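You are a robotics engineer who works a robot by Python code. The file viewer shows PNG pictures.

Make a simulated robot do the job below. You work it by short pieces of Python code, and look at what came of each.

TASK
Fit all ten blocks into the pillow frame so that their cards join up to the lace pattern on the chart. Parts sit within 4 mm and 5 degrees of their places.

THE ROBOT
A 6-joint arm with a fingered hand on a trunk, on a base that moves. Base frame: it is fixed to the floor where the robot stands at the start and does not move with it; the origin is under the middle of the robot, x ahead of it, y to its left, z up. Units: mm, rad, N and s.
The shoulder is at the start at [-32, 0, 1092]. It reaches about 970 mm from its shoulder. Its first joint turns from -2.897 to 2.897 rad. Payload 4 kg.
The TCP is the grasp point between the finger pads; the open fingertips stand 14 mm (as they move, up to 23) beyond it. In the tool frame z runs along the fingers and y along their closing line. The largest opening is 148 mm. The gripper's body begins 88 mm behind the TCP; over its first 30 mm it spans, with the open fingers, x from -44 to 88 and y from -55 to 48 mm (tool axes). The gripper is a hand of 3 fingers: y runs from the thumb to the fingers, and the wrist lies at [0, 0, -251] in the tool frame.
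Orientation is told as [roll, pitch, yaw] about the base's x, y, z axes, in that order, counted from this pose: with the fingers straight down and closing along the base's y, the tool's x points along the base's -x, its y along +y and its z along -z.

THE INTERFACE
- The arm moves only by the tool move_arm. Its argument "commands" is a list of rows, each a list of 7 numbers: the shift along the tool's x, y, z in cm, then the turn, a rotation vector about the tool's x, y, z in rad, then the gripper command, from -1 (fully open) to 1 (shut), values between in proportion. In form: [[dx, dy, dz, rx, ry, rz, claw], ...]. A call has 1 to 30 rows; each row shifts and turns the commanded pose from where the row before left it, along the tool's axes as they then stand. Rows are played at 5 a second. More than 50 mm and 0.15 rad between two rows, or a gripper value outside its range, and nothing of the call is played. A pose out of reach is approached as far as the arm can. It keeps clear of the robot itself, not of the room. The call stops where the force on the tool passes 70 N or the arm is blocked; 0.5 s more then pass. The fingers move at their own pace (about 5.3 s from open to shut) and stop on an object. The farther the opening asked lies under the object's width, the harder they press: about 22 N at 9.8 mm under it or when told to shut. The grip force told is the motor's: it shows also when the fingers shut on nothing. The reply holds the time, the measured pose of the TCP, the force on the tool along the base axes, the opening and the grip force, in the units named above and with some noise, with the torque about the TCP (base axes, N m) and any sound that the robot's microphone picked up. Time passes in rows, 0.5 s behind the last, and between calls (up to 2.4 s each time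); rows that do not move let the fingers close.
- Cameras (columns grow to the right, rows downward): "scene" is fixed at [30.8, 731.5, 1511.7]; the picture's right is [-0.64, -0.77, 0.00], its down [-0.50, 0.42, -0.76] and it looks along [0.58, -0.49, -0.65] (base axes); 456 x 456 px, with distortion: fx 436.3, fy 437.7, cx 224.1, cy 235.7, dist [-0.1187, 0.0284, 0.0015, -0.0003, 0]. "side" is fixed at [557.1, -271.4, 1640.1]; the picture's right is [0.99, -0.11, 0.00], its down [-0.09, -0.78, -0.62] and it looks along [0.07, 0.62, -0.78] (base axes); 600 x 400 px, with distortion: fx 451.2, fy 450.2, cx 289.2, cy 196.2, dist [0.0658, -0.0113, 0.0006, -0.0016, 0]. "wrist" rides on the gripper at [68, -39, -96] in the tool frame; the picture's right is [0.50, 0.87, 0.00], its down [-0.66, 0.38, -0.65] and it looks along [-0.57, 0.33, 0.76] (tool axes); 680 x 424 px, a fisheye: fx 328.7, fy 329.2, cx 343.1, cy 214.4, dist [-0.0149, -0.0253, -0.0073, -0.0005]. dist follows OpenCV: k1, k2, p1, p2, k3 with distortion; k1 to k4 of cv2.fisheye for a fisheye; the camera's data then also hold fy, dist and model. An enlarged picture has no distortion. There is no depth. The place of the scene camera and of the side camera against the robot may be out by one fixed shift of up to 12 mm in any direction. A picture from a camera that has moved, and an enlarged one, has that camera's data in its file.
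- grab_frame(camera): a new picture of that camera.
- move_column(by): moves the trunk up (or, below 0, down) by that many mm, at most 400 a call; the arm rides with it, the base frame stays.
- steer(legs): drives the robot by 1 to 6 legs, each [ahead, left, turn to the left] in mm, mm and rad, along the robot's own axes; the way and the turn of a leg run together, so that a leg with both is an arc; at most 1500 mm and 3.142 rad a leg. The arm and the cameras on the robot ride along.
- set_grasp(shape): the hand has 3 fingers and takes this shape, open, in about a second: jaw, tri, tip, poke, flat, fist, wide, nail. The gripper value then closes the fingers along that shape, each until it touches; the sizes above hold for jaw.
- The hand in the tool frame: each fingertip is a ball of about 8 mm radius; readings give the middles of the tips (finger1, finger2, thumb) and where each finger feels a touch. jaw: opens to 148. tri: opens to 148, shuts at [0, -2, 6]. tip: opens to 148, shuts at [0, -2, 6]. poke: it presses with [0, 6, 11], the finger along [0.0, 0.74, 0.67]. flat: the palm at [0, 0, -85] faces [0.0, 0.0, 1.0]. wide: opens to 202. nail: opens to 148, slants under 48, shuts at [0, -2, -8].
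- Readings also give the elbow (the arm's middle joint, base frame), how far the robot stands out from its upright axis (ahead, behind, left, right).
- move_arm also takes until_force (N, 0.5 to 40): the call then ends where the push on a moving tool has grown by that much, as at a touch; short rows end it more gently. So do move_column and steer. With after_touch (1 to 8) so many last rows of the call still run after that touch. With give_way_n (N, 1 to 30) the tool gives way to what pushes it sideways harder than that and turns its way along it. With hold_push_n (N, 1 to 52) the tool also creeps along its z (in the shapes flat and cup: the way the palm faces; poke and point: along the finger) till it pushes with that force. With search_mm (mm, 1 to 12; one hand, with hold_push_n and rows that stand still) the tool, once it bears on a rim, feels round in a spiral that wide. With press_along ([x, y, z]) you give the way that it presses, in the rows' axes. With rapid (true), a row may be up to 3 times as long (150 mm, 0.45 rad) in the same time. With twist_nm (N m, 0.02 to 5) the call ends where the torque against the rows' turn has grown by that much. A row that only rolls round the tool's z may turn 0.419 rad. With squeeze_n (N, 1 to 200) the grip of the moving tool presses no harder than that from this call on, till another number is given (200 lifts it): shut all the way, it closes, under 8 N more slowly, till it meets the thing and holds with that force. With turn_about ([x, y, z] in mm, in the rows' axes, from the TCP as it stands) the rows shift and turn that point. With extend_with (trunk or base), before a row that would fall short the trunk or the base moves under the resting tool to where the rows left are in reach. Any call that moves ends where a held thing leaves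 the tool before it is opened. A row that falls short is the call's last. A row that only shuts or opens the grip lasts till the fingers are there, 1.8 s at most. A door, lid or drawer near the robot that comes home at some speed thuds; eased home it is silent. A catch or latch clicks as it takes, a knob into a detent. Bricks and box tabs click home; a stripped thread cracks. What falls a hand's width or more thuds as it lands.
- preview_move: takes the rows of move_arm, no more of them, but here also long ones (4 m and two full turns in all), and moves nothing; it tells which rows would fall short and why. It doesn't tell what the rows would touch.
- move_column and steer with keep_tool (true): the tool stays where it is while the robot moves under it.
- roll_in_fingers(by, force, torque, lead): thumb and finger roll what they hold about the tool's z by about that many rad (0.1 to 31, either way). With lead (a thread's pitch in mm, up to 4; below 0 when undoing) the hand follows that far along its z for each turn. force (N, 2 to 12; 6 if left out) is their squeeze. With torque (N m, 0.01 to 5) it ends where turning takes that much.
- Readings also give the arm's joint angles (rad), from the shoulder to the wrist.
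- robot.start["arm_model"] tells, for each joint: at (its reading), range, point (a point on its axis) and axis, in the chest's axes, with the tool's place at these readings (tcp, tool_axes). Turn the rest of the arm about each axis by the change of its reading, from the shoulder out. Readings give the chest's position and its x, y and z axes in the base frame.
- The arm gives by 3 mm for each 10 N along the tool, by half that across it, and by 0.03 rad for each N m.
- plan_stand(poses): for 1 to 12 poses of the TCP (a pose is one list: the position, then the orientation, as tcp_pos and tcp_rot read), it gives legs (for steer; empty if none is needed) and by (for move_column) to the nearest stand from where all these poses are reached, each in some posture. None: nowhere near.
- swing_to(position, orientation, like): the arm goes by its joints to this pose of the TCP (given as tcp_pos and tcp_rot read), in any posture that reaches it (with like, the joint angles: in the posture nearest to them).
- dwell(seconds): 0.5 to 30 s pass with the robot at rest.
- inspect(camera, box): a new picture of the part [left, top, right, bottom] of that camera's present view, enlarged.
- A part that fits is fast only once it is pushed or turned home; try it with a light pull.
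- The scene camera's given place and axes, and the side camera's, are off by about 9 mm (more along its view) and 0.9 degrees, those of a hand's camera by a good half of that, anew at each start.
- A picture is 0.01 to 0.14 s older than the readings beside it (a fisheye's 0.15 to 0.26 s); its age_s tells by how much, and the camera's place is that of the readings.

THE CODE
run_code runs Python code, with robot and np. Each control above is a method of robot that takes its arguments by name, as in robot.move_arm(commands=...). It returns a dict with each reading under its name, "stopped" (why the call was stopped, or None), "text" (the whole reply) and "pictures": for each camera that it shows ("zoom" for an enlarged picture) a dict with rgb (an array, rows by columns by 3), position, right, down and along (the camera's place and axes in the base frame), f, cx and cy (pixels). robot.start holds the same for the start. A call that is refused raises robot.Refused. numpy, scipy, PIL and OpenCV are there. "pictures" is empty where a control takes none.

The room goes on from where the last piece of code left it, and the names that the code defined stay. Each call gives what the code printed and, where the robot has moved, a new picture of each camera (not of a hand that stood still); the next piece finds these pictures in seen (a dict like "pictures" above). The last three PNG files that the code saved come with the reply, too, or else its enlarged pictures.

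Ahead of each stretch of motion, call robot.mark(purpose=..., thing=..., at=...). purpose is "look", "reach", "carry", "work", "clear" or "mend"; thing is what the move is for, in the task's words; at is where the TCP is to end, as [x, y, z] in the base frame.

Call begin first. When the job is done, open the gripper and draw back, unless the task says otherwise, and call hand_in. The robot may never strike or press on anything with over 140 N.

Request:
begin()

```text
The code runs in /workdir/runs/start0.
t: 0.0
tcp_pos: [431.8, -17.7, 1116.3]
tcp_rot: [0.002, -0.001, 0.001]
force: [0.4, -0.7, -0.4]
moment: [0.0, 0.0, -0.01]
finger_gap: 147.8
grasp_force: 0.1
shape: jaw
fingertips: [[70.7, 41.3, 6.4], [-71.0, 40.7, 5.8], [-0.5, -82.2, 6.3]]
joint angles: [0.042, 0.082, 0.0, 1.67, 0.007, 1.232, -1.614]
elbow: [92.8, -0.8, 1446.6]
trunk travel left (down, up): [-244.0, 73.0]
robot x, y, heading: [-1.6, -1.3, -0.0]
stands out: [515.0, 295.0, 346.0, 260.0]
chest position: [-61.7, -0.0, 1097.7]
chest axes: [[0.9874, 0.0, -0.158], [0.0, 1.0, 0.0], [0.158, 0.0, 0.9874]]
at 0 s; pictures: scene, wrist, side
```

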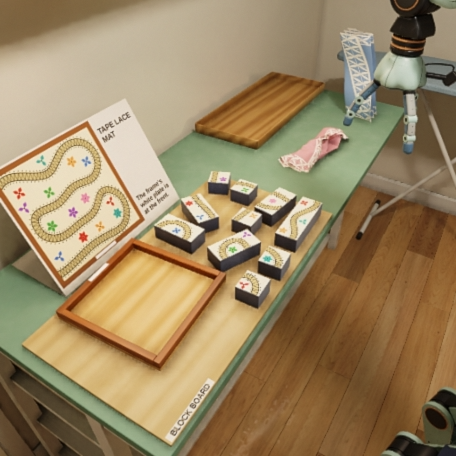

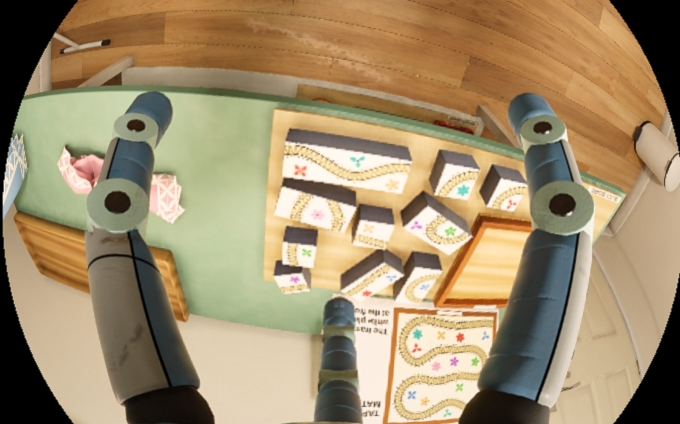

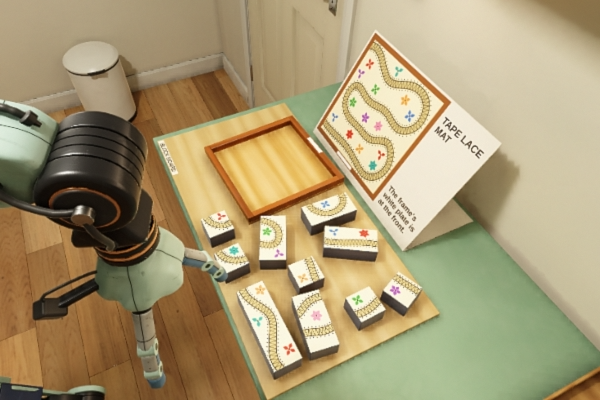

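```python
import numpy as np, cv2, json
from PIL import Image
print(robot.start.keys())
for k,v in robot.start['pictures'].items():
    print(k,{a:(b if a!='rgb' else b.shape) for a,b in v.items()})
print(robot.start['arm_model'])
r1=robot.inspect(camera='scene',box=[0,90,200,300])
r2=robot.inspect(camera='side',box=[300,20,520,260])
r3=robot.inspect(camera='side',box=[190,180,430,390])
for r in (r1,r2,r3):
    print({a:(b if a!='rgb' else b.shape) for a,b in r['pictures']['zoom'].items()})
    print(r['text'])
```

```text
dict_keys(['stopped', 'text', 't', 'tcp_pos', 'tcp_rot', 'force', 'moment', 'finger_gap', 'grasp_force', 'shape', 'fingertips', 'joint angles', 'elbow', 'trunk travel left (down, up)', 'robot x, y, heading', 'stands out', 'chest position', 'chest axes', 'pictures', 'arm_model'])
scene {'position': array([  30.8,  731.5, 1511.7]), 'right': array([-0.6416, -0.7671,  0.    ]), 'down': array([-0.4977,  0.4162, -0.761 ]), 'along': array([ 0.5837, -0.4882, -0.6488]), 'f': 436.3, 'cx': 224.1, 'cy': 235.7, 'fy': 437.7, 'dist': array([-0.1187,  0.0284,  0.0015, -0.0003,  0.    ]), 'model': 'radial', 'age_s': 0.032, 'rgb': (456, 456, 3)}
wrist {'position': array([ 363.4,  -57. , 1213.2]), 'right': array([-0.501 ,  0.8654,  0.0012]), 'down': array([0.655 , 0.3782, 0.6542]), 'along': array([ 0.5656,  0.3286, -0.7564]), 'f': 328.7, 'cx': 343.1, 'cy': 214.4, 'fy': 329.2, 'dist': array([-0.0149, -0.0253, -0.0073, -0.0005]), 'model': 'fisheye', 'age_s': 0.189, 'rgb': (424, 680, 3)}
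side {'position': array([ 557.1, -271.4, 1640.1]), 'right': array([ 0.9936, -0.1126,  0.    ]), 'down': array([-0.0881, -0.7774, -0.6229]), 'along': array([ 0.0701,  0.6189, -0.7823]), 'f': 451.2, 'cx': 289.2, 'cy': 196.2, 'fy': 450.2, 'dist': array([ 0.0658, -0.0113,  0.0006, -0.0016,  0.    ]), 'model': 'radial', 'age_s': 0.044, 'rgb': (400, 600, 3)}
{'at': [0.04189, 0.08116, 0.0, 1.67028, 0.00698, 1.23133, -1.61443], 'range': [[-2.86234, 2.86234], [-1.46608, 2.05949], [0.0, 0.0], [0.03491, 2.56563], [-2.86234, 2.86234], [-2.00713, 2.00713], [-3.00197, 3.00197]], 'point': [[30.0, 0.0, -167.5], [30.0, 0.0, 0.0], [39.1, -0.4, 111.9], [98.2, -2.9, 370.1], [213.7, -7.7, 387.6], [444.7, -17.4, 345.4], [455.8, -17.4, 276.3]], 'axis': [[0.0, 0.0, -1.0], [0.0419, 0.9991, 0.0], [0.0, 0.0, 0.0], [0.0419, 0.9991, 0.0], [0.9829, -0.0412, -0.1796], [0.0431, 0.999, 0.0068], [0.1582, -0.0001, -0.9874]], 'slides': [False, False, False, False, False, False, False], 'tcp': [484.4, -17.4, 97.9], 'tool_axes': [[-0.9874, 0.0, -0.1582], [0.0, 1.0, -0.0001], [0.1582, -0.0001, -0.9874]]}
{'position': array([  30.8,  731.5, 1511.7]), 'right': array([-0.6416, -0.7671,  0.    ]), 'down': array([-0.4977,  0.4162, -0.761 ]), 'along': array([ 0.5837, -0.4882, -0.6488]), 'f': 911.2, 'cx': 498.0, 'cy': 318.0, 'age_s': 0.032, 'rgb': (456, 456, 3)}
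2.09 times; it has an f, cx and cy of its own
{'position': array([ 557.1, -271.4, 1640.1]), 'right': array([ 0.9936, -0.1126,  0.    ]), 'down': array([-0.0881, -0.7774, -0.6229]), 'along': array([ 0.0701,  0.6189, -0.7823]), 'f': 747.5, 'cx': 102.5, 'cy': 289.9, 'age_s': 0.044, 'rgb': (396, 600, 3)}
1.66 times; it has an f, cx and cy of its own
{'position': array([ 557.1, -271.4, 1640.1]), 'right': array([ 0.9936, -0.1126,  0.    ]), 'down': array([-0.0881, -0.7774, -0.6229]), 'along': array([ 0.0701,  0.6189, -0.7823]), 'f': 858.0, 'cx': 260.6, 'cy': 30.8, 'age_s': 0.044, 'rgb': (396, 600, 3)}
1.90 times; it has an f, cx and cy of its own
at 0 s; pictures: 002_zoom.png, 003_zoom.png, 004_zoom.png
```

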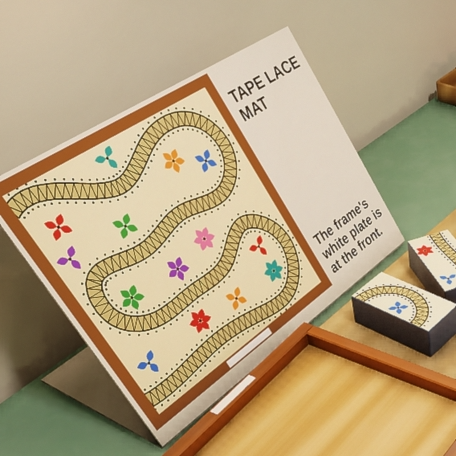

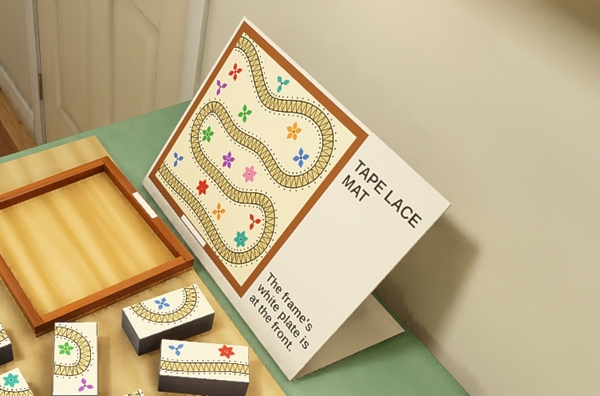

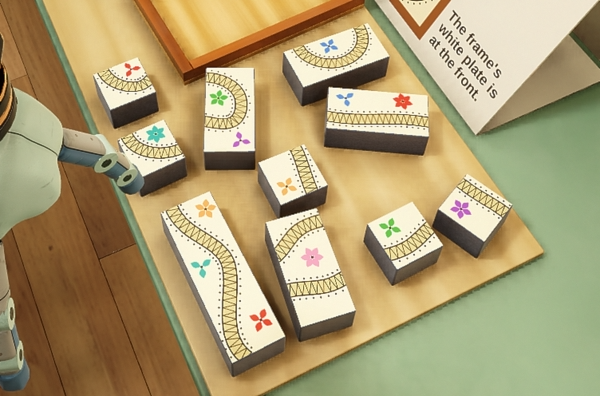

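```python
def save(img,name): Image.fromarray(np.asarray(img).astype(np.uint8)).save(name)
zc=robot.inspect(camera='scene',box=[0,115,150,295])['pictures']['zoom']
print({a:(b if a!='rgb' else b.shape) for a,b in zc.items()})
save(cv2.resize(zc['rgb'],None,fx=2,fy=2,interpolation=cv2.INTER_CUBIC),'a.png')
```

```text
{'position': array([  30.8,  731.5, 1511.7]), 'right': array([-0.6416, -0.7671,  0.    ]), 'down': array([-0.4977,  0.4162, -0.761 ]), 'along': array([ 0.5837, -0.4882, -0.6488]), 'f': 1066.2, 'cx': 604.1, 'cy': 307.1, 'age_s': 0.032, 'rgb': (456, 456, 3)}
at 0 s; pictures: a.png
```

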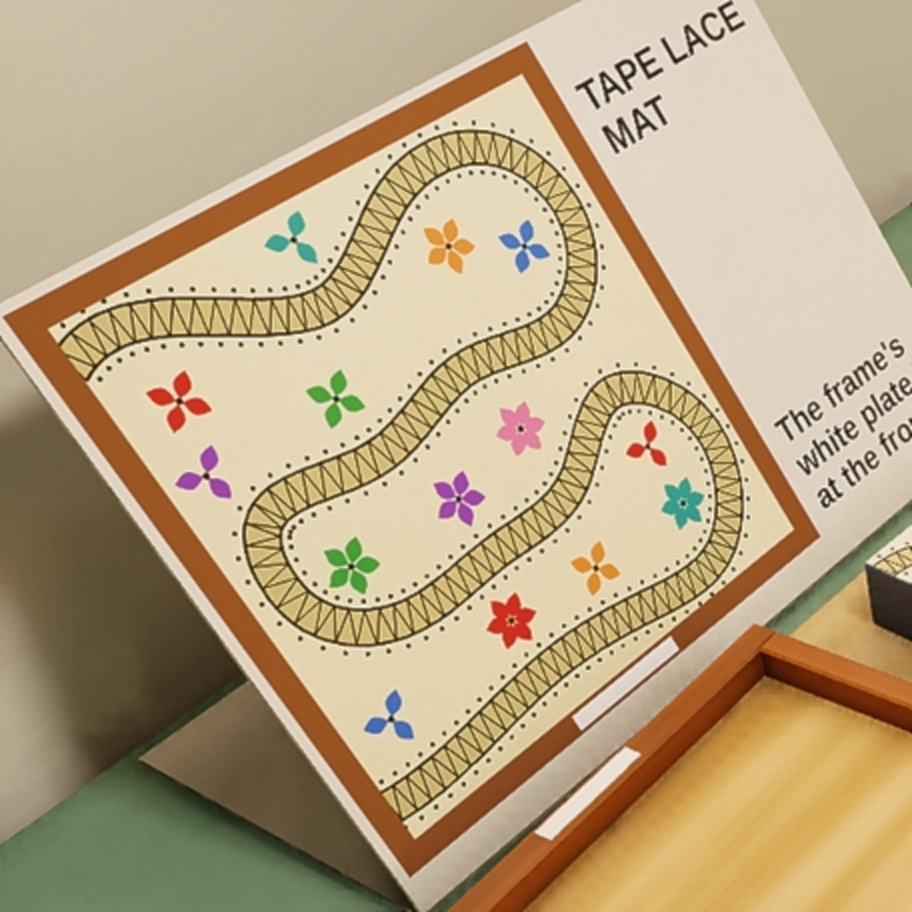

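```python
big=cv2.resize(zc['rgb'],None,fx=2,fy=2,interpolation=cv2.INTER_CUBIC)
H=cv2.getPerspectiveTransform(np.float32([[48,327],[522,74],[794,527],[416,838]]),np.float32([[50,50],[850,50],[850,850],[50,850]]))
chart=cv2.warpPerspective(big,H,(900,900))
c2=chart.copy()
for i in range(5):
    cv2.line(c2,(50+200*i,50),(50+200*i,850),(0,0,255),1);cv2.line(c2,(50,50+200*i),(850,50+200*i),(0,0,255),1)
save(c2,'a.png')
zs=robot.inspect(camera='scene',box=[145,155,330,315])['pictures']['zoom']
save(cv2.resize(zs['rgb'],None,fx=2.5,fy=2.5,interpolation=cv2.INTER_CUBIC),'b.png')
zw=robot.inspect(camera='wrist',box=[260,110,540,320])['pictures']['zoom']
print({a:(b if a!='rgb' else b.shape) for a,b in zw.items()})
save(cv2.resize(zw['rgb'],None,fx=2,fy=2,interpolation=cv2.INTER_CUBIC),'c.png')
```

```text
{'position': array([ 363.4,  -57. , 1213.2]), 'right': array([-0.501 ,  0.8654,  0.0012]), 'down': array([0.655 , 0.3782, 0.6542]), 'along': array([ 0.5656,  0.3286, -0.7564]), 'f': 683.5, 'cx': 183.7, 'cy': 338.2, 'age_s': 0.189, 'rgb': (680, 680, 3)}
at 0 s; pictures: a.png, b.png, c.png
```

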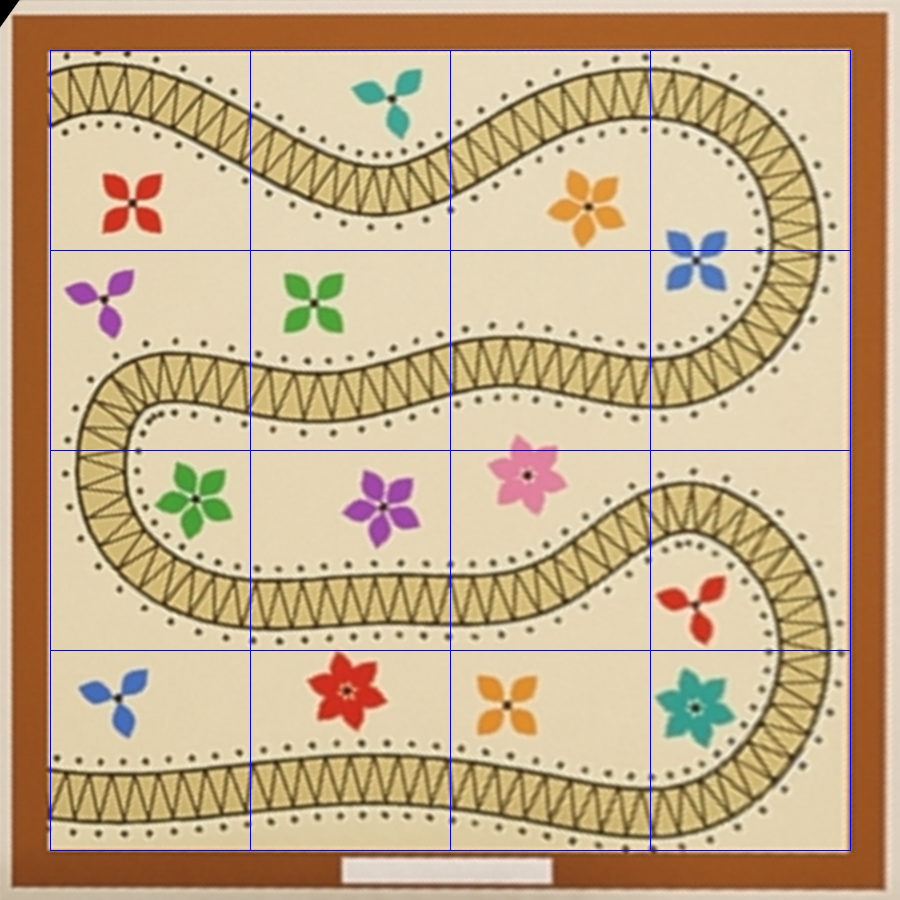

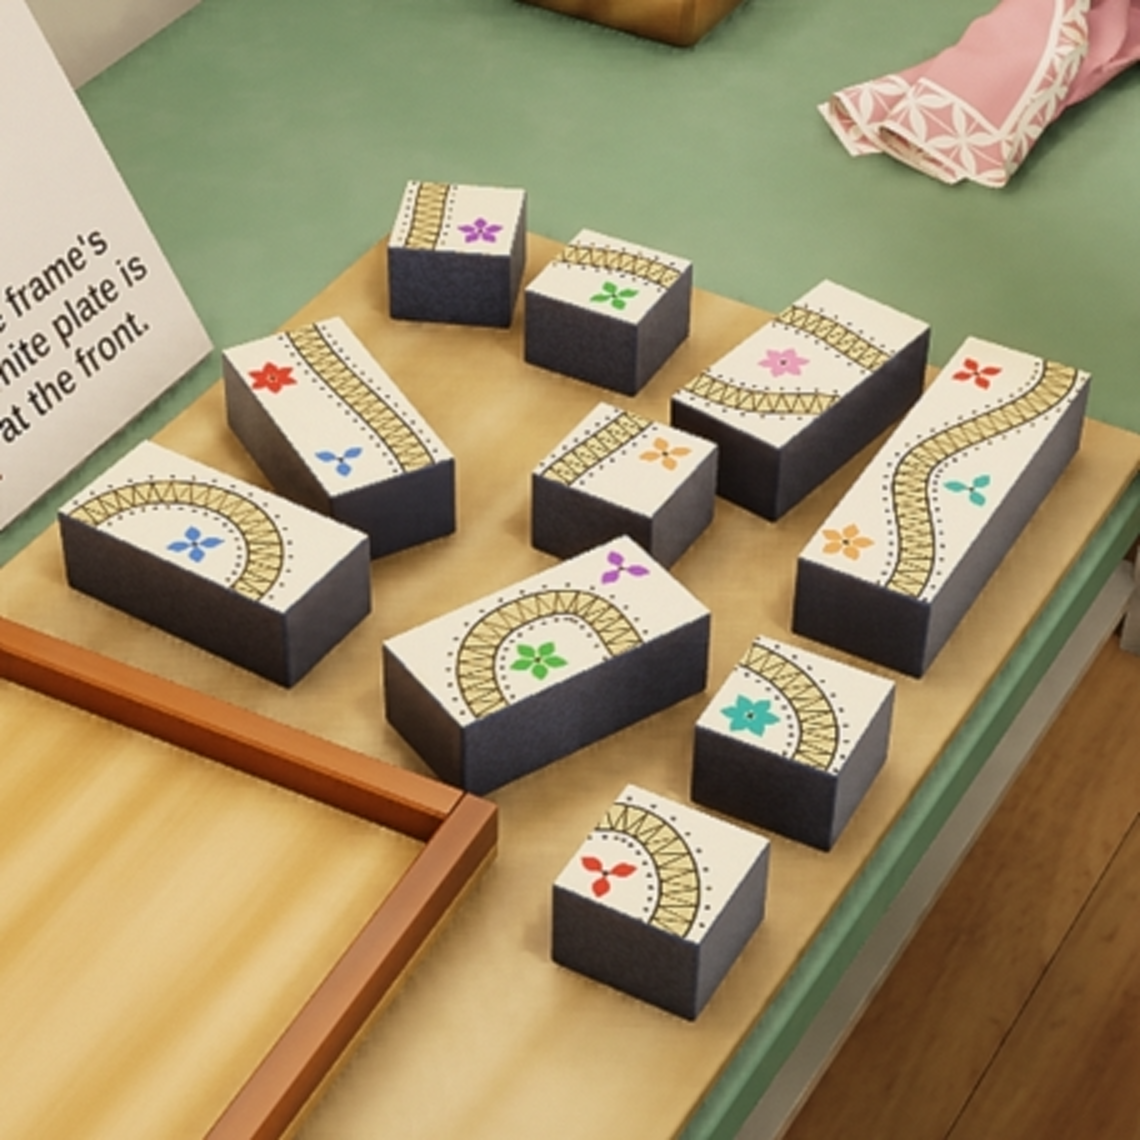

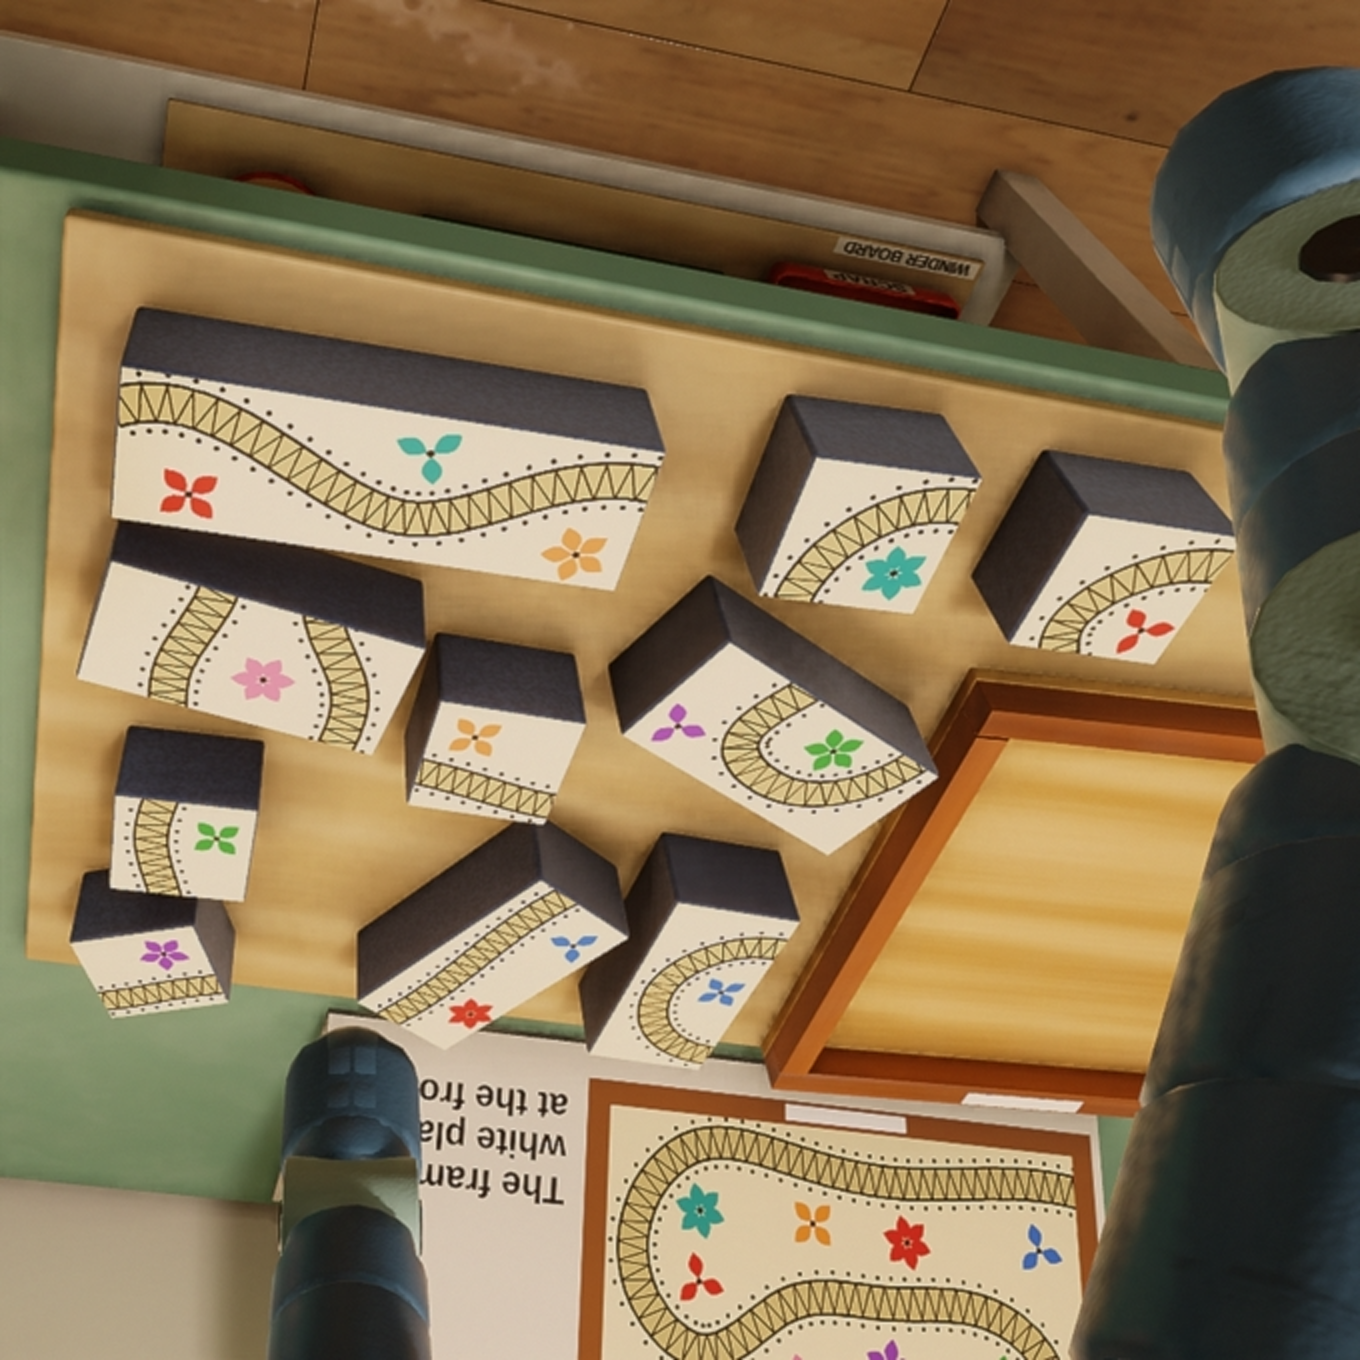

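```python
from scipy.optimize import least_squares
from scipy.spatial.transform import Rotation as Rot
np.set_printoptions(precision=2,suppress=True,linewidth=160)
zd=r3['pictures']['zoom']
cells={'A':(0,0,3,1),'B':(3,0,1,2),'C':(0,1,1,2),'D':(1,1,1,1),'E':(2,1,1,2),'F':(1,2,1,1),'G':(3,2,1,1),'H':(0,3,2,1),'I':(2,3,1,1),'J':(3,3,1,1)}
obs={'A':[[(1091,373),(930,602),(797,559),(969,337)],[(123,366),(665,455),(614,590),(111,519)],[(232,363),(161,212),(210,191),(286,337)]],
'B':[[(59,513),(147,440),(368,535),(287,613)],[(698,1068),(588,1052),(678,902),(799,920)],[(389,56),(364,25),(283,52),(303,80)]],
'C':[[(627,535),(711,612),(464,727),(384,643)],[(622,732),(729,643),(938,776),(828,854)],[(255,152),(204,151),(206,68),(254,68)]],
'D':[[(638,323),(525,290),(582,229),(692,261)],[(257,809),(113,795),(109,888),(243,901)],[(367,226),(411,202),(443,245),(397,271)]],
'E':[[(827,280),(930,326),(779,448),(671,397)],[(78,678),(111,561),(424,648),(372,753)],[(355,311),(299,328),(265,222),(317,208)]],
'F':[[(526,189),(510,255),(388,247),(408,181)],[(72,941),(194,924),(229,1001),(111,1017)],[(484,241),(438,209),(467,174),(513,205)]],
'G':[[(629,785),(770,838),(699,943),(553,886)],[(1010,644),(1085,515),(1243,537),(1155,664)],[(154,92),(107,111),(94,75),(138,57)]],
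'H':[[(332,495),(222,352),(335,317),(455,459)],[(627,938),(444,1049),(358,1001),(543,880)],[(329,87),(427,91),(428,137),(324,131)]],
'I':[[(717,443),(652,518),(532,474),(603,403)],[(436,704),(585,723),(546,824),(409,803)],[(280,205),(258,163),(304,144),(327,185)]],
'J':[[(695,727),(835,774),(895,682),(759,635)],[(913,613),(980,480),(816,457),(760,596)],[(165,120),(119,138),(137,176),(185,157)]]}
def Rc(p): 
    M=np.array([p['right'],p['down'],p['along']]).T
    u,s,vt=np.linalg.svd(M); return u@vt
def nrm(p,uv,s=1): 
    uv=(np.array(uv,float)+.5)/s-.5
    return (uv-[p['cx'],p['cy']])/p['f']
def tri(rays):
    A=np.zeros((3,3));b=np.zeros(3)
    for o,d in rays:
        d=d/np.linalg.norm(d);M=np.eye(3)-np.outer(d,d);A+=M;b+=M@o
    X=np.linalg.solve(A,b)
    return X,[np.linalg.norm(np.cross(X-o,d/np.linalg.norm(d))) for o,d in rays]
cams0=[(zs,2.5),(zw,2),(zd,1)]
P0={}
for k,o in obs.items():
    P=[]
    for j in range(4):
        X,e=tri([(c['position'],Rc(c)@np.r_[nrm(c,o[i][j],s),1]) for i,(c,s) in enumerate(cams0)])
        P.append(X)
    P=np.array(P);P0[k]=P
    print(k,P.mean(0),np.linalg.norm(P-np.roll(P,-1,0),axis=1),np.array(e))
zf1=robot.inspect(camera='scene',box=[50,225,235,375])['pictures']['zoom']
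zf2=robot.inspect(camera='side',box=[195,108,355,228])['pictures']['zoom']
save(cv2.resize(zf1['rgb'],None,fx=2.5,fy=2.5,interpolation=cv2.INTER_CUBIC),'a.png')
save(cv2.resize(zf2['rgb'],None,fx=2.5,fy=2.5,interpolation=cv2.INTER_CUBIC),'b.png')
```

```text
A [554.33  58.81 863.26] [162.26  53.31 163.29  53.5 ] [4.5  3.5  3.08]
B [708.14 301.95 861.9 ] [ 52.75 102.38  46.54 111.53] [ 0.78 18.68 18.77]
C [581.97 242.29 860.83] [ 52.62 108.7   53.18 109.27] [1.68 2.2  0.59]
D [734.66  74.49 864.55] [59.73 34.01 64.27 37.15] [11.44 34.47 30.35]
E [638.04  55.48 863.7 ] [ 52.93 107.53  53.45 107.77] [2.23 1.1  1.73]
F [811.85  96.92 863.45] [52.28 53.55 53.32 53.51] [1.33 1.94 1.75]
G [469.36 289.34 859.51] [53.5  53.56 53.25 53.73] [2.86 3.78 1.12]
H [739.25 220.14 861.96] [106.45  53.79 109.06  53.94] [1.1  2.83 2.58]
I [637.18 154.32 862.6 ] [53.4  53.24 53.36 52.04] [2.12 1.33 1.36]
J [495.75 201.86 861.02] [52.71 52.3  53.   53.12] [3.28 2.92 0.38]
at 0 s; pictures: a.png, b.png
```

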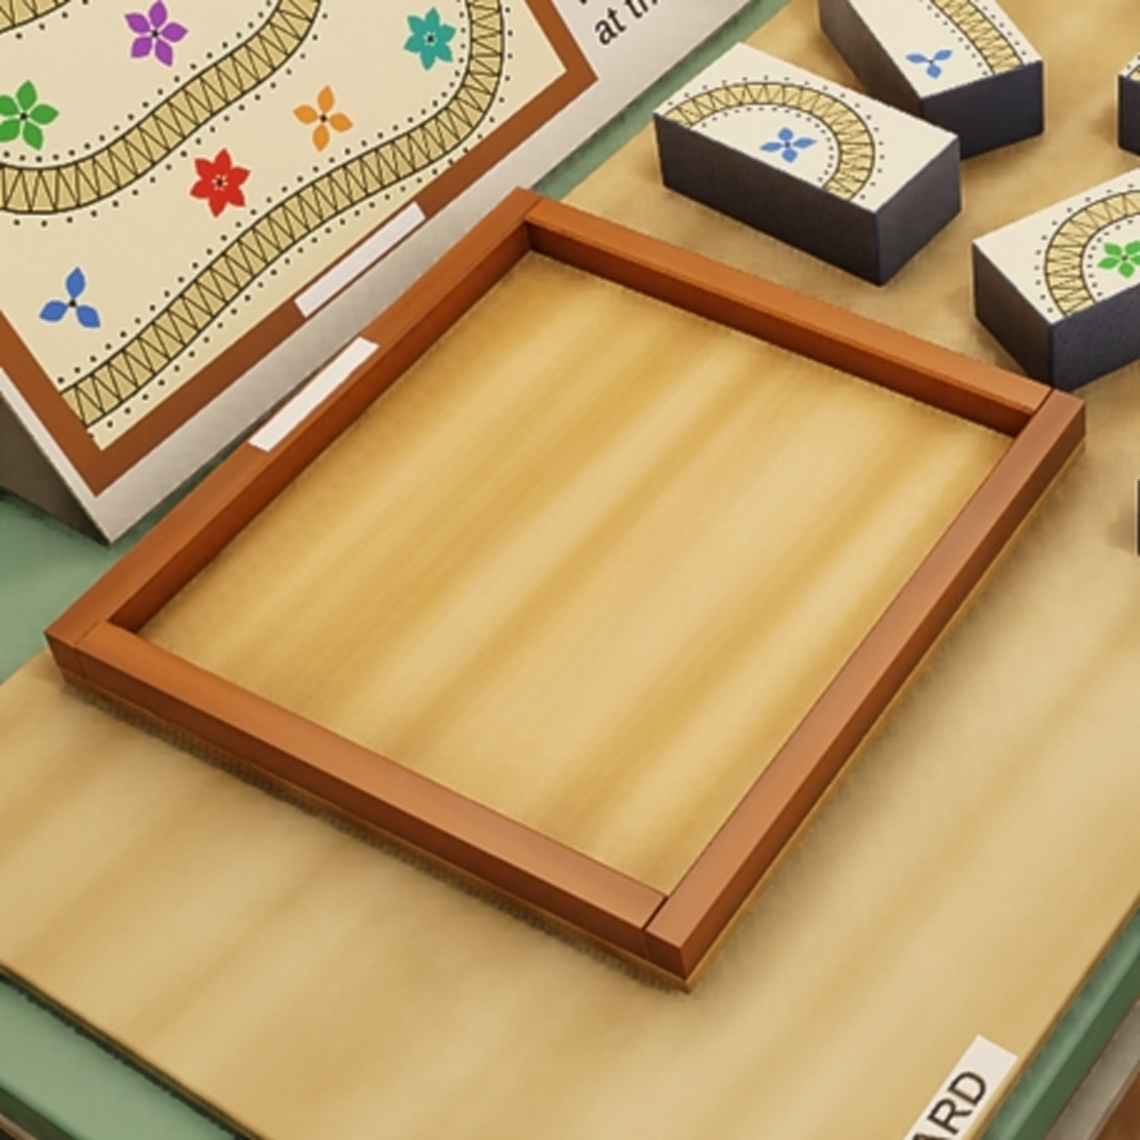

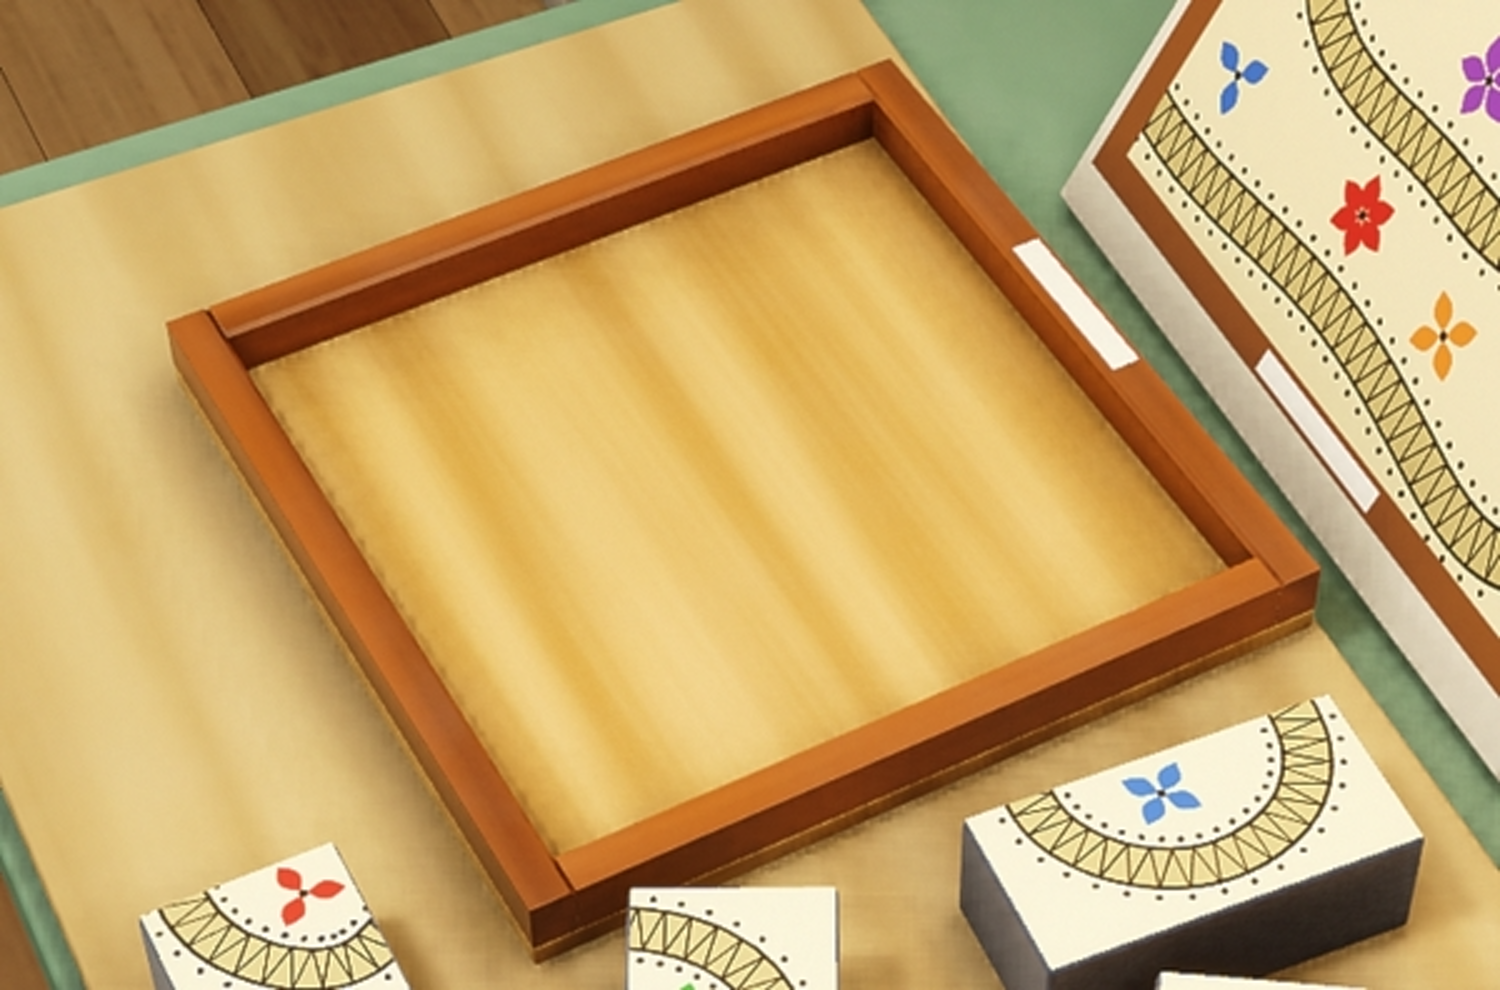

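```python
obs['B'][2]=[(364,25),(389,56),(303,80),(283,52)]
obs['D'][1]=[(257,809),(243,901),(109,888),(113,795)]
fo={'scene':(zf1,[(46,632),(522,187),(1085,402),(682,950),(107,621),(525,221),(1033,414),(665,898)]),
    'side':(zf2,[(889,59),(1320,574),(529,913),(166,323),(873,101),(1253,558),(553,857),(228,338)])}
for k,o in obs.items():
    P0[k]=np.array([tri([(c['position'],Rc(c)@np.r_[nrm(c,o[i][j],s),1]) for i,(c,s) in enumerate(cams0)])[0] for j in range(4)])
FP=np.array([tri([(c['position'],Rc(c)@np.r_[nrm(c,o[j],2.5),1]) for c,o in fo.values()])[0] for j in range(8)])
print(FP)
# local frame of any piece: +X = chart right, +Y = chart up
def R2(t): return np.array([[np.cos(t),-np.sin(t)],[np.sin(t),np.cos(t)]])
SG=np.array([[-1,1],[1,1],[1,-1],[-1,-1]])
M={}
for k,P in P0.items():
    d=(P[1]-P[0]+P[2]-P[3]); M[k]=np.r_[P.mean(0)[:2],np.arctan2(d[1],d[0])]
d=FP[0]-FP[1]; M['fr']=np.r_[FP.mean(0)[:2],np.arctan2(d[1],d[0])]
M['zt']=np.array([862.]);M['dim']=np.array([55.,2.,40.]);M['fd']=np.array([222.,14.,845.,826.])
for c in('scene','side','wrist'): M[c]=np.zeros(6)
def bsize(M,k): return np.array(cells[k][2:])*M['dim'][0]-M['dim'][1]
def bcorn(M,k,pose=None,z=None):
    p=M[k] if pose is None else pose
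    return np.c_[p[:2]+(SG*bsize(M,k[0])/2)@R2(p[2]).T,np.full(4,M['zt'][0] if z is None else z)]
def fcorn(M,outer,z):
    p=M['fr'];s=M['fd'][0]/2+(M['fd'][1] if outer else 0)
    return np.c_[p[:2]+(SG*s)@R2(p[2]).T,np.full(4,z)]
def cpose(M,name,pos,R):
    d=M[name]; return pos+R@d[:3],R@Rot.from_rotvec(d[3:]/1000).as_matrix()
def proj(cp,X):
    Y=(np.atleast_2d(X)-cp[0])@cp[1]; return Y[:,:2]/Y[:,2:]
def pack(M,keys): return np.concatenate([M[k] for k in keys])
def unpack(M,keys,x):
    N=dict(M);i=0
    for k in keys: n=len(M[k]);N[k]=x[i:i+n];i+=n
    return N
def res(x):
    N=unpack(M,keys,x);r=[]
    for i,(nm,(c,s)) in enumerate(zip(('scene','wrist','side'),cams0)):
        cp=cpose(N,nm,c['position'],Rc(c))
        for k in obs: r.append(((proj(cp,bcorn(N,k))-nrm(c,obs[k][i],s))/0.001).ravel())
        if nm in fo:
            c,o=fo[nm];X=np.r_[fcorn(N,1,N['fd'][2])[[2,3,0,1]],fcorn(N,0,N['fd'][2])[[2,3,0,1]]]
            r.append(((proj(cp,X)-nrm(c,o,2.5))/0.001).ravel())
    for nm,f in(('scene',1),('side',1),('wrist',.5)): r.append(N[nm]/(f*np.array([7,7,9,9,9,9])))
    r.append([N['dim'][2]-40,N['fd'][3]-826])
    return np.concatenate(r)
keys=list(M.keys())
s=least_squares(res,pack(M,keys),loss='soft_l1');M=unpack(M,keys,s.x)
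print(np.std(s.fun))
for k,v in M.items(): print(k,v, np.degrees(v[2]) if len(v)==3 else '')
```

```text
[[668.75 633.4  842.5 ]
 [763.17 399.68 844.37]
 [533.27 306.32 843.98]
 [437.91 539.71 841.2 ]
 [661.64 615.86 841.05]
 [745.76 408.7  843.41]
 [540.71 324.18 843.71]
 [456.55 533.18 839.72]]
14.19985384422797
A [563.15  65.     1.92] 109.86992357966047
B [719.55 312.2   -1.28] -73.06981699788246
C [590.11 251.74   3.04] 174.15227693275503
D [748.38  81.58   0.38] 21.910881156861265
E [648.94  61.53  -2.96] -169.67347504866973
F [826.27 103.96   2.3 ] 131.8734233936652
G [475.36 298.98  -2.77] -158.96284287676966
H [751.3  229.28  -0.22] -12.44320271053623
I [647.42 162.68   1.9 ] 109.1128953340626
J [502.56 210.44   8.23] 471.5941385770909
fr [610.65 480.66   1.96] 112.27392271332931
zt [851.3] 
dim [56.34  2.64 40.  ] 2291.831180523293
fd [224.96  13.87 835.91 826.  ] 
scene [ -2.73   2.72   4.94  -2.66 -11.07   0.28] 
side [-0.21  3.63 -2.75  7.57  8.84 -0.19] 
wrist [ 0.55  0.68 -1.52  1.76 -0.62 -1.77]
at 0 s; pictures: none, as the robot has not moved
```

```python
obs['J']=[[o[0],o[3],o[2],o[1]] for o in obs['J']]
M['J'][2]=np.radians(-70)
s=least_squares(res,pack(M,keys),loss='soft_l1');M=unpack(M,keys,s.x)
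print(np.std(s.fun),np.abs(s.fun).max())
def show(M):
    for k,v in M.items(): print(k,v, round(np.degrees(v[2]),2) if len(v)==3 and k!='dim' else '')
show(M)
def n2pix(p,n):
    n=np.atleast_2d(n);K=np.array([[p['f'],0,p['cx']],[0,p.get('fy',p['f']),p['cy']],[0,0,1]])
    if 'model' not in p: return n*p['f']+[p['cx'],p['cy']]
    if p['model']=='fisheye': return cv2.fisheye.distortPoints(n.reshape(-1,1,2).astype(float),K,np.array(p['dist'],float)).reshape(-1,2)
    return cv2.projectPoints(np.c_[n,np.ones(len(n))],np.zeros(3),np.zeros(3),K,np.array(p['dist'],float))[0].reshape(-1,2)
SP=robot.start['pictures']
def zoom_at(nm,X,mag=6,pic=None):
    p=SP[nm] if pic is None else pic
    uv=n2pix(p,proj(cpose(M,nm,p['position'],Rc(p)),X))[0]
    h,w=p['rgb'].shape[:2]
    if nm=='wrist': a=b=w/mag/2
    else: a,b=w/mag/2,h/mag/2
    u=np.clip(uv[0],a,w-a);v=np.clip(uv[1],b,h-b)
    r=robot.inspect(camera=nm,box=[int(u-a),int(v-b),int(u+a),int(v+b)])
    return r['pictures']['zoom']
Z={}
for k in cells:
    for nm in('scene','side','wrist'):
        Z[k,nm]=zoom_at(nm,np.r_[M[k][:2],M['zt'][0]-15],mag=(4 if k=='A' else 5))
print([(nm,Z['C',nm]['rgb'].shape,Z['C',nm]['f'],Z['C',nm]['position'],Z['D',nm]['position']) for nm in('scene','side','wrist')])
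for nm,f in zip(('scene','side','wrist'),'abc'): save(Z['C',nm]['rgb'],f+'.png')
```

```text
0.9759252590507353 8.592103088475737
A [563.58  64.86   1.92] 109.89
B [720.05 312.13  -1.28] -73.07
C [590.51 251.66   3.04] 174.15
D [749.04  81.44   0.38] 21.89
E [649.48  61.38  -2.96] -169.67
F [827.02 103.82   2.3 ] 131.9
G [475.7  298.87  -2.77] -158.94
H [751.87 229.21  -0.22] -12.43
I [647.92 162.58   1.91] 109.16
J [502.6  210.24  -1.19] -68.22
fr [610.93 480.64   1.96] 112.3
zt [850.8] 
dim [56.3  2.4 40. ] 
fd [225.1   13.88 835.51 826.  ] 
scene [ -1.91   3.01   5.11  -2.47 -12.08   0.42] 
side [ 0.37  3.48 -3.31  7.16  8.62 -0.63] 
wrist [ 0.7   0.73 -1.4   1.95 -1.63 -2.12] 
[('scene', (456, 456, 3), 2180.7, array([  30.8,  731.5, 1511.7]), array([  30.8,  731.5, 1511.7])), ('side', (396, 600, 3), 2235.0, array([ 557.1, -271.4, 1640.1]), array([ 557.1, -271.4, 1640.1])), ('wrist', (680, 680, 3), 1433.2, array([ 363.4,  -57. , 1213.2]), array([ 363.4,  -57. , 1213.2]))]
at 0 s; pictures: a.png, b.png, c.png
```

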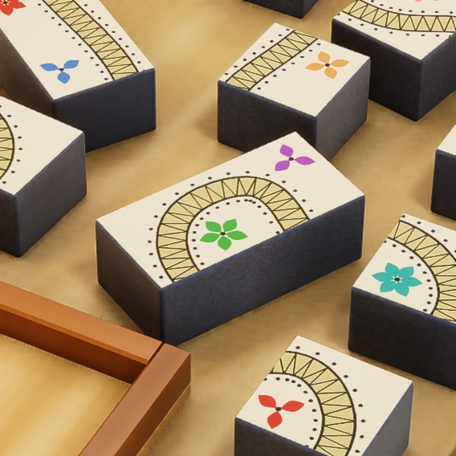

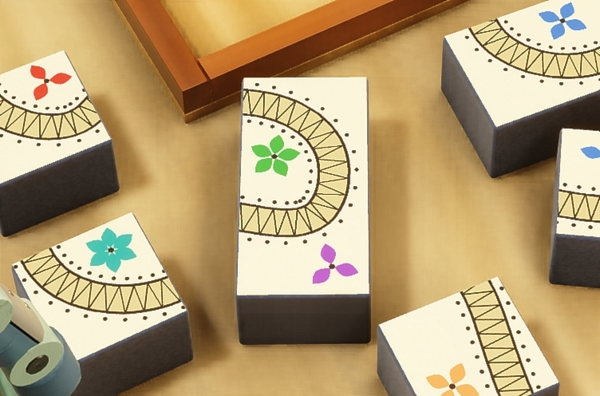

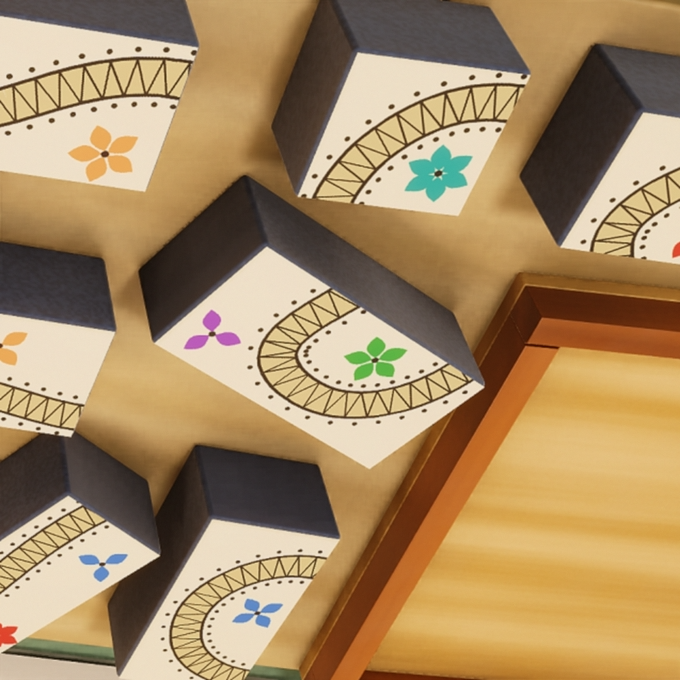

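```python
from scipy.ndimage import map_coordinates, gaussian_filter1d
M['dim']=np.array([56.3,2.4,40.,1.5])  # pitch, card gap, height, body gap
M['fd']=np.array([225.1,13.9,835.5,817.])
def body(M,k,z,pose=None):
    p=M[k] if pose is None else pose
    sz=np.array(cells[k[0]][2:])*M['dim'][0]-M['dim'][3]
    return np.c_[p[:2]+(SG*sz/2)@R2(p[2]).T,np.full(4,z)]
def edge3d(M,e):
    k,t,j=e
    if t=='card':
        if len(M[k])==6:
            p=M[k];C=np.c_[SG*bsize(M,k[0])/2,np.zeros(4)]@Rot.from_euler('z',p[2]).as_matrix().T@Rot.from_rotvec([p[4],p[5],0]).as_matrix().T+[p[0],p[1],p[3]]
        else: C=bcorn(M,k,z=(M['zt'][0] if len(k)==1 or k[1]=='0' else M['zp'][0]))
    elif t=='bot': C=body(M,k,M['zt'][0]-M['dim'][2])
    elif t=='vert': return body(M,k,M['zt'][0])[j],body(M,k,M['zt'][0]-M['dim'][2])[j]
    elif t=='fo': C=fcorn(M,1,M['fd'][2])
    elif t=='fi': C=fcorn(M,0,M['fd'][2])
    elif t=='ff': C=fcorn(M,0,M['fd'][3])
    return C[j],C[(j+1)%4]
VP={}  # view id -> (camera, position, R)
def vpose(M,v):
    nm,pos,R=VP[v]; cp=cpose(M,nm,pos,R)
    if 'v_'+v in M: cp=cpose(M,'v_'+v,*cp)
    return cp
for nm in('scene','side','wrist'): VP[nm]=(nm,SP[nm]['position'],Rc(SP[nm]))
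def lin(img): return (img/255.)**1.0*255
def measure(M,v,z,e,inside,chan,W=7,thr=12,n=30,test=None):
    cp=vpose(M,v);a,b=edge3d(M,e)
    a,b,c=n2pix(z,proj(cp,np.array([a,b,inside])))
    d=(b-a);L=np.linalg.norm(d);d/=L;nv=np.array([-d[1],d[0]])
    if nv@(c-a)>0: nv=-nv
    ts=np.arange(-W-4,W+4.01,.25);out=[];h,w=chan.shape
    for t in np.linspace(.08,.92,n):
        p=a+(b-a)*t;q=p+ts[:,None]*nv
        if q.min()<2 or q[:,0].max()>w-3 or q[:,1].max()>h-3: continue
        pr=np.mean([map_coordinates(chan,(q+o*d).T[::-1],order=1) for o in(-1,0,1)],0)
        g=-gaussian_filter1d(pr,3,order=1)*4
        g[:16]=0;g[-16:]=0
        i=np.argmax(g)
        if g[i]<thr or i<=16 or i>=len(g)-17: continue
        o=.5*(g[i-1]-g[i+1])/(g[i-1]-2*g[i]+g[i+1])
        pt=p+(ts[i]+o*.25)*nv
        if test is not None:
            ci=z['rgb'][tuple(np.round(pt-2.5*nv).astype(int)[::-1])].astype(float);co=z['rgb'][tuple(np.round(pt+2.5*nv).astype(int)[::-1])].astype(float)
            if not test(ci,co): continue
        out.append(pt)
    out=np.array(out)
    if len(out)<6: return None
    # robust line
    s_=(out-a)@d;o_=(out-a)@nv;best=None
    for i in range(len(out)):
        for j in range(i+3,len(out)):
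            m=(o_[j]-o_[i])/(s_[j]-s_[i]);ok=np.abs(o_-o_[i]-m*(s_-s_[i]))<.6
            if abs(m)<.12 and (best is None or ok.sum()>best.sum()): best=ok
    if best is None or best.sum()<6: return None
    out=out[best]
    return dict(v=v,e=e,n=(out-[z['cx'],z['cy']])/z['f'],f=z['f'],px=out)
iswhite=lambda ci,co: ci.min()>150 and ci[2]>.72*ci[0]
def meas_block(M,v,z,k,W=7,full=False):
    rgb=z['rgb'].astype(float);o=[]
    cen=np.mean([edge3d(M,(k,'card',j))[0] for j in range(4)],0)
    for j in range(4): o.append(measure(M,v,z,(k,'card',j),cen,rgb[...,2],W,test=iswhite))
    if full:
        cp=vpose(M,v);C=body(M,k,0);vis=[]
        for j in range(4):
            m=(C[j]+C[(j+1)%4])[:2]/2;nn=m-M[k][:2];nn/=np.linalg.norm(nn);dv=cp[0]-np.r_[m,cen[2]];vis.append(nn@dv[:2]/np.linalg.norm(dv))
        t=lambda ci,co: ci.max()<110 and co[0]>110 and co[2]<.7*co[0]
        for j in range(4):
            if vis[j]>.15: o.append(measure(M,v,z,(k,'bot',j),cen-[0,0,20],-rgb[...,0],W+3,test=t))
            if vis[j]*vis[j-1]<0 and max(vis[j],vis[j-1])>.15: o.append(measure(M,v,z,(k,'vert',j),cen-[0,0,20],-rgb[...,0],W,test=t,n=16))
    return [x for x in o if x]
def eres(M,m,cp=None):
    a,b=proj(cp or vpose(M,m['v']),np.array(edge3d(M,m['e'])));d=b-a;d/=np.linalg.norm(d)
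    return ((m['n']-a)@[-d[1],d[0]])*m['f']
def fit(M,ms,keys,extra=None):
    def f(x):
        N=unpack(M,keys,x);cps={v:vpose(N,v) for v in {m['v'] for m in ms}}
        r=[eres(N,m,cps[m['v']])/.4*np.sqrt(3/len(m['n'])) for m in ms]
        for k in keys:
            if k in('scene','side'): r.append(N[k]/np.array([7,7,9,9,9,9]))
            elif k=='wrist': r.append(N[k]/np.array([3,3,4,5,5,5]))
            elif k.startswith('v_'): r.append(N[k]/np.array([.4,.4,.4,1,1,1]))
        if extra: r.append(extra(N))
        return np.concatenate(r)
    s=least_squares(f,pack(M,keys),loss='soft_l1',x_scale='jac')
    N=unpack(M,keys,s.x)
    try: sd=unpack(M,keys,np.sqrt(np.diag(np.linalg.inv(s.jac.T@s.jac))))
    except Exception: sd=None
    return N,sd
def meas_frame(M,v,z,W=8):
    rgb=z['rgb'].astype(float);o=[];cp=vpose(M,v);cen=np.r_[M['fr'][:2],M['fd'][2]]
    for j in range(4):
        a,b=edge3d(M,('fr','fi',j));m=(a+b)/2;nn=(m-cen);nn/=np.linalg.norm(nn);dv=cp[0]-m;vis=nn@dv/np.linalg.norm(dv)
        if vis>0: o.append(measure(M,v,z,('fr','fi',j),cen,rgb[...,1],W,thr=8,n=50))
        else:
            o.append(measure(M,v,z,('fr','fo',j),cen,-rgb[...,1],W,thr=8,n=50))
            o.append(measure(M,v,z,('fr','ff',j),cen-[0,0,18],rgb[...,1],W+4,thr=8,n=50))
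    return [x for x in o if x]
ZF={}
for nm in('scene','side','wrist'):
    for j in range(4): ZF[nm,j]=zoom_at(nm,np.mean(edge3d(M,('fr','fi',j)),0),mag=3.6 if nm=='scene' else 5)
for it in range(2):
    MS=[]
    for (k,nm),z in Z.items(): MS+=meas_block(M,nm,z,k,W=7 if it==0 else 4,full=True)
    for (nm,j),z in ZF.items(): MS+=[m for m in meas_frame(M,nm,z,W=8 if it==0 else 4) if m['e'][2]==j]
    keys=list(M.keys());M,sd=fit(M,MS,keys)
show(M);print({k:sd[k] for k in('A','fr','dim','fd','zt')})
print(len(MS),np.std(np.concatenate([eres(M,m) for m in MS])))
print([(m['v'],m['e'],len(m['n']),round(np.abs(eres(M,m)).mean(),1)) for m in MS if np.abs(eres(M,m)).mean()>.7 or m['e'][0]=='fr'])
def overlay(M,v,z,ms,edges,sc=2):
    im=cv2.resize(z['rgb'],None,fx=sc,fy=sc,interpolation=cv2.INTER_CUBIC);cp=vpose(M,v)
    T=lambda p:tuple(np.round(((p+.5)*sc-.5)*16).astype(int).tolist())
    for e in edges:
        a,b=n2pix(z,proj(cp,np.array(edge3d(M,e))));cv2.line(im,T(a),T(b),(0,255,255),1,cv2.LINE_AA,4)
    for m in ms:
        for p in m['px']: cv2.circle(im,T(p),24,(255,0,0),-1,cv2.LINE_AA,4)
    return im
ms=meas_block(M,'wrist',Z['C','wrist'],'C',4,True)
save(overlay(M,'wrist',Z['C','wrist'],ms,[m['e'] for m in ms]),'a.png')
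```

```text
A [563.24  64.72   1.92] 110.0
B [720.54 312.86  -1.28] -73.1
C [590.53 252.13   3.04] 174.12
D [748.98  82.14   0.37] 20.96
E [649.64  61.76  -2.96] -169.73
F [827.15 104.02   2.31] 132.21
G [475.58 299.27  -2.78] -159.56
H [751.96 229.32  -0.21] -12.22
I [647.89 162.64   1.89] 108.24
J [502.34 210.14  -1.19] -68.17
fr [611.05 481.27   1.96] 112.41
zt [850.82] 
dim [56.27  2.39 39.5   1.73] 
fd [226.28  14.35 835.72 818.89] 
scene [ -2.13   3.21   3.93  -2.53 -12.03   0.07] 
side [-0.82  7.25 -3.06 11.03  9.79 -0.96] 
wrist [ 0.49  0.94 -0.97  2.78 -0.81 -1.78] 
{'A': array([3.4 , 3.09, 0.  ]), 'fr': array([4.04, 5.41, 0.  ]), 'dim': array([0.52, 0.05, 0.37, 0.05]), 'fd': array([2.1 , 0.37, 5.16, 5.29]), 'zt': array([5.05])}
227 0.23267877669395307
[('side', ('C', 'vert', 0), 16, np.float64(0.9)), ('wrist', ('D', 'vert', 0), 16, np.float64(1.2)), ('side', ('J', 'card', 2), 10, np.float64(1.1)), ('scene', ('fr', 'fi', 0), 50, np.float64(0.3)), ('scene', ('fr', 'fi', 1), 49, np.float64(0.0)), ('scene', ('fr', 'fo', 2), 21, np.float64(0.1)), ('scene', ('fr', 'ff', 2), 50, np.float64(0.1)), ('scene', ('fr', 'fo', 3), 41, np.float64(0.1)), ('scene', ('fr', 'ff', 3), 50, np.float64(0.0)), ('side', ('fr', 'fi', 0), 49, np.float64(0.3)), ('side', ('fr', 'fo', 1), 50, np.float64(0.2)), ('side', ('fr', 'ff', 1), 50, np.float64(0.1)), ('side', ('fr', 'fo', 2), 20, np.float64(0.4)), ('side', ('fr', 'ff', 2), 50, np.float64(0.1)), ('side', ('fr', 'fi', 3), 49, np.float64(0.2)), ('wrist', ('fr', 'fi', 0), 22, np.float64(0.5)), ('wrist', ('fr', 'fo', 2), 26, np.float64(0.4)), ('wrist', ('fr', 'ff', 2), 43, np.float64(0.1)), ('wrist', ('fr', 'fi', 3), 46, np.float64(0.1))]
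at 0 s; pictures: a.png
```

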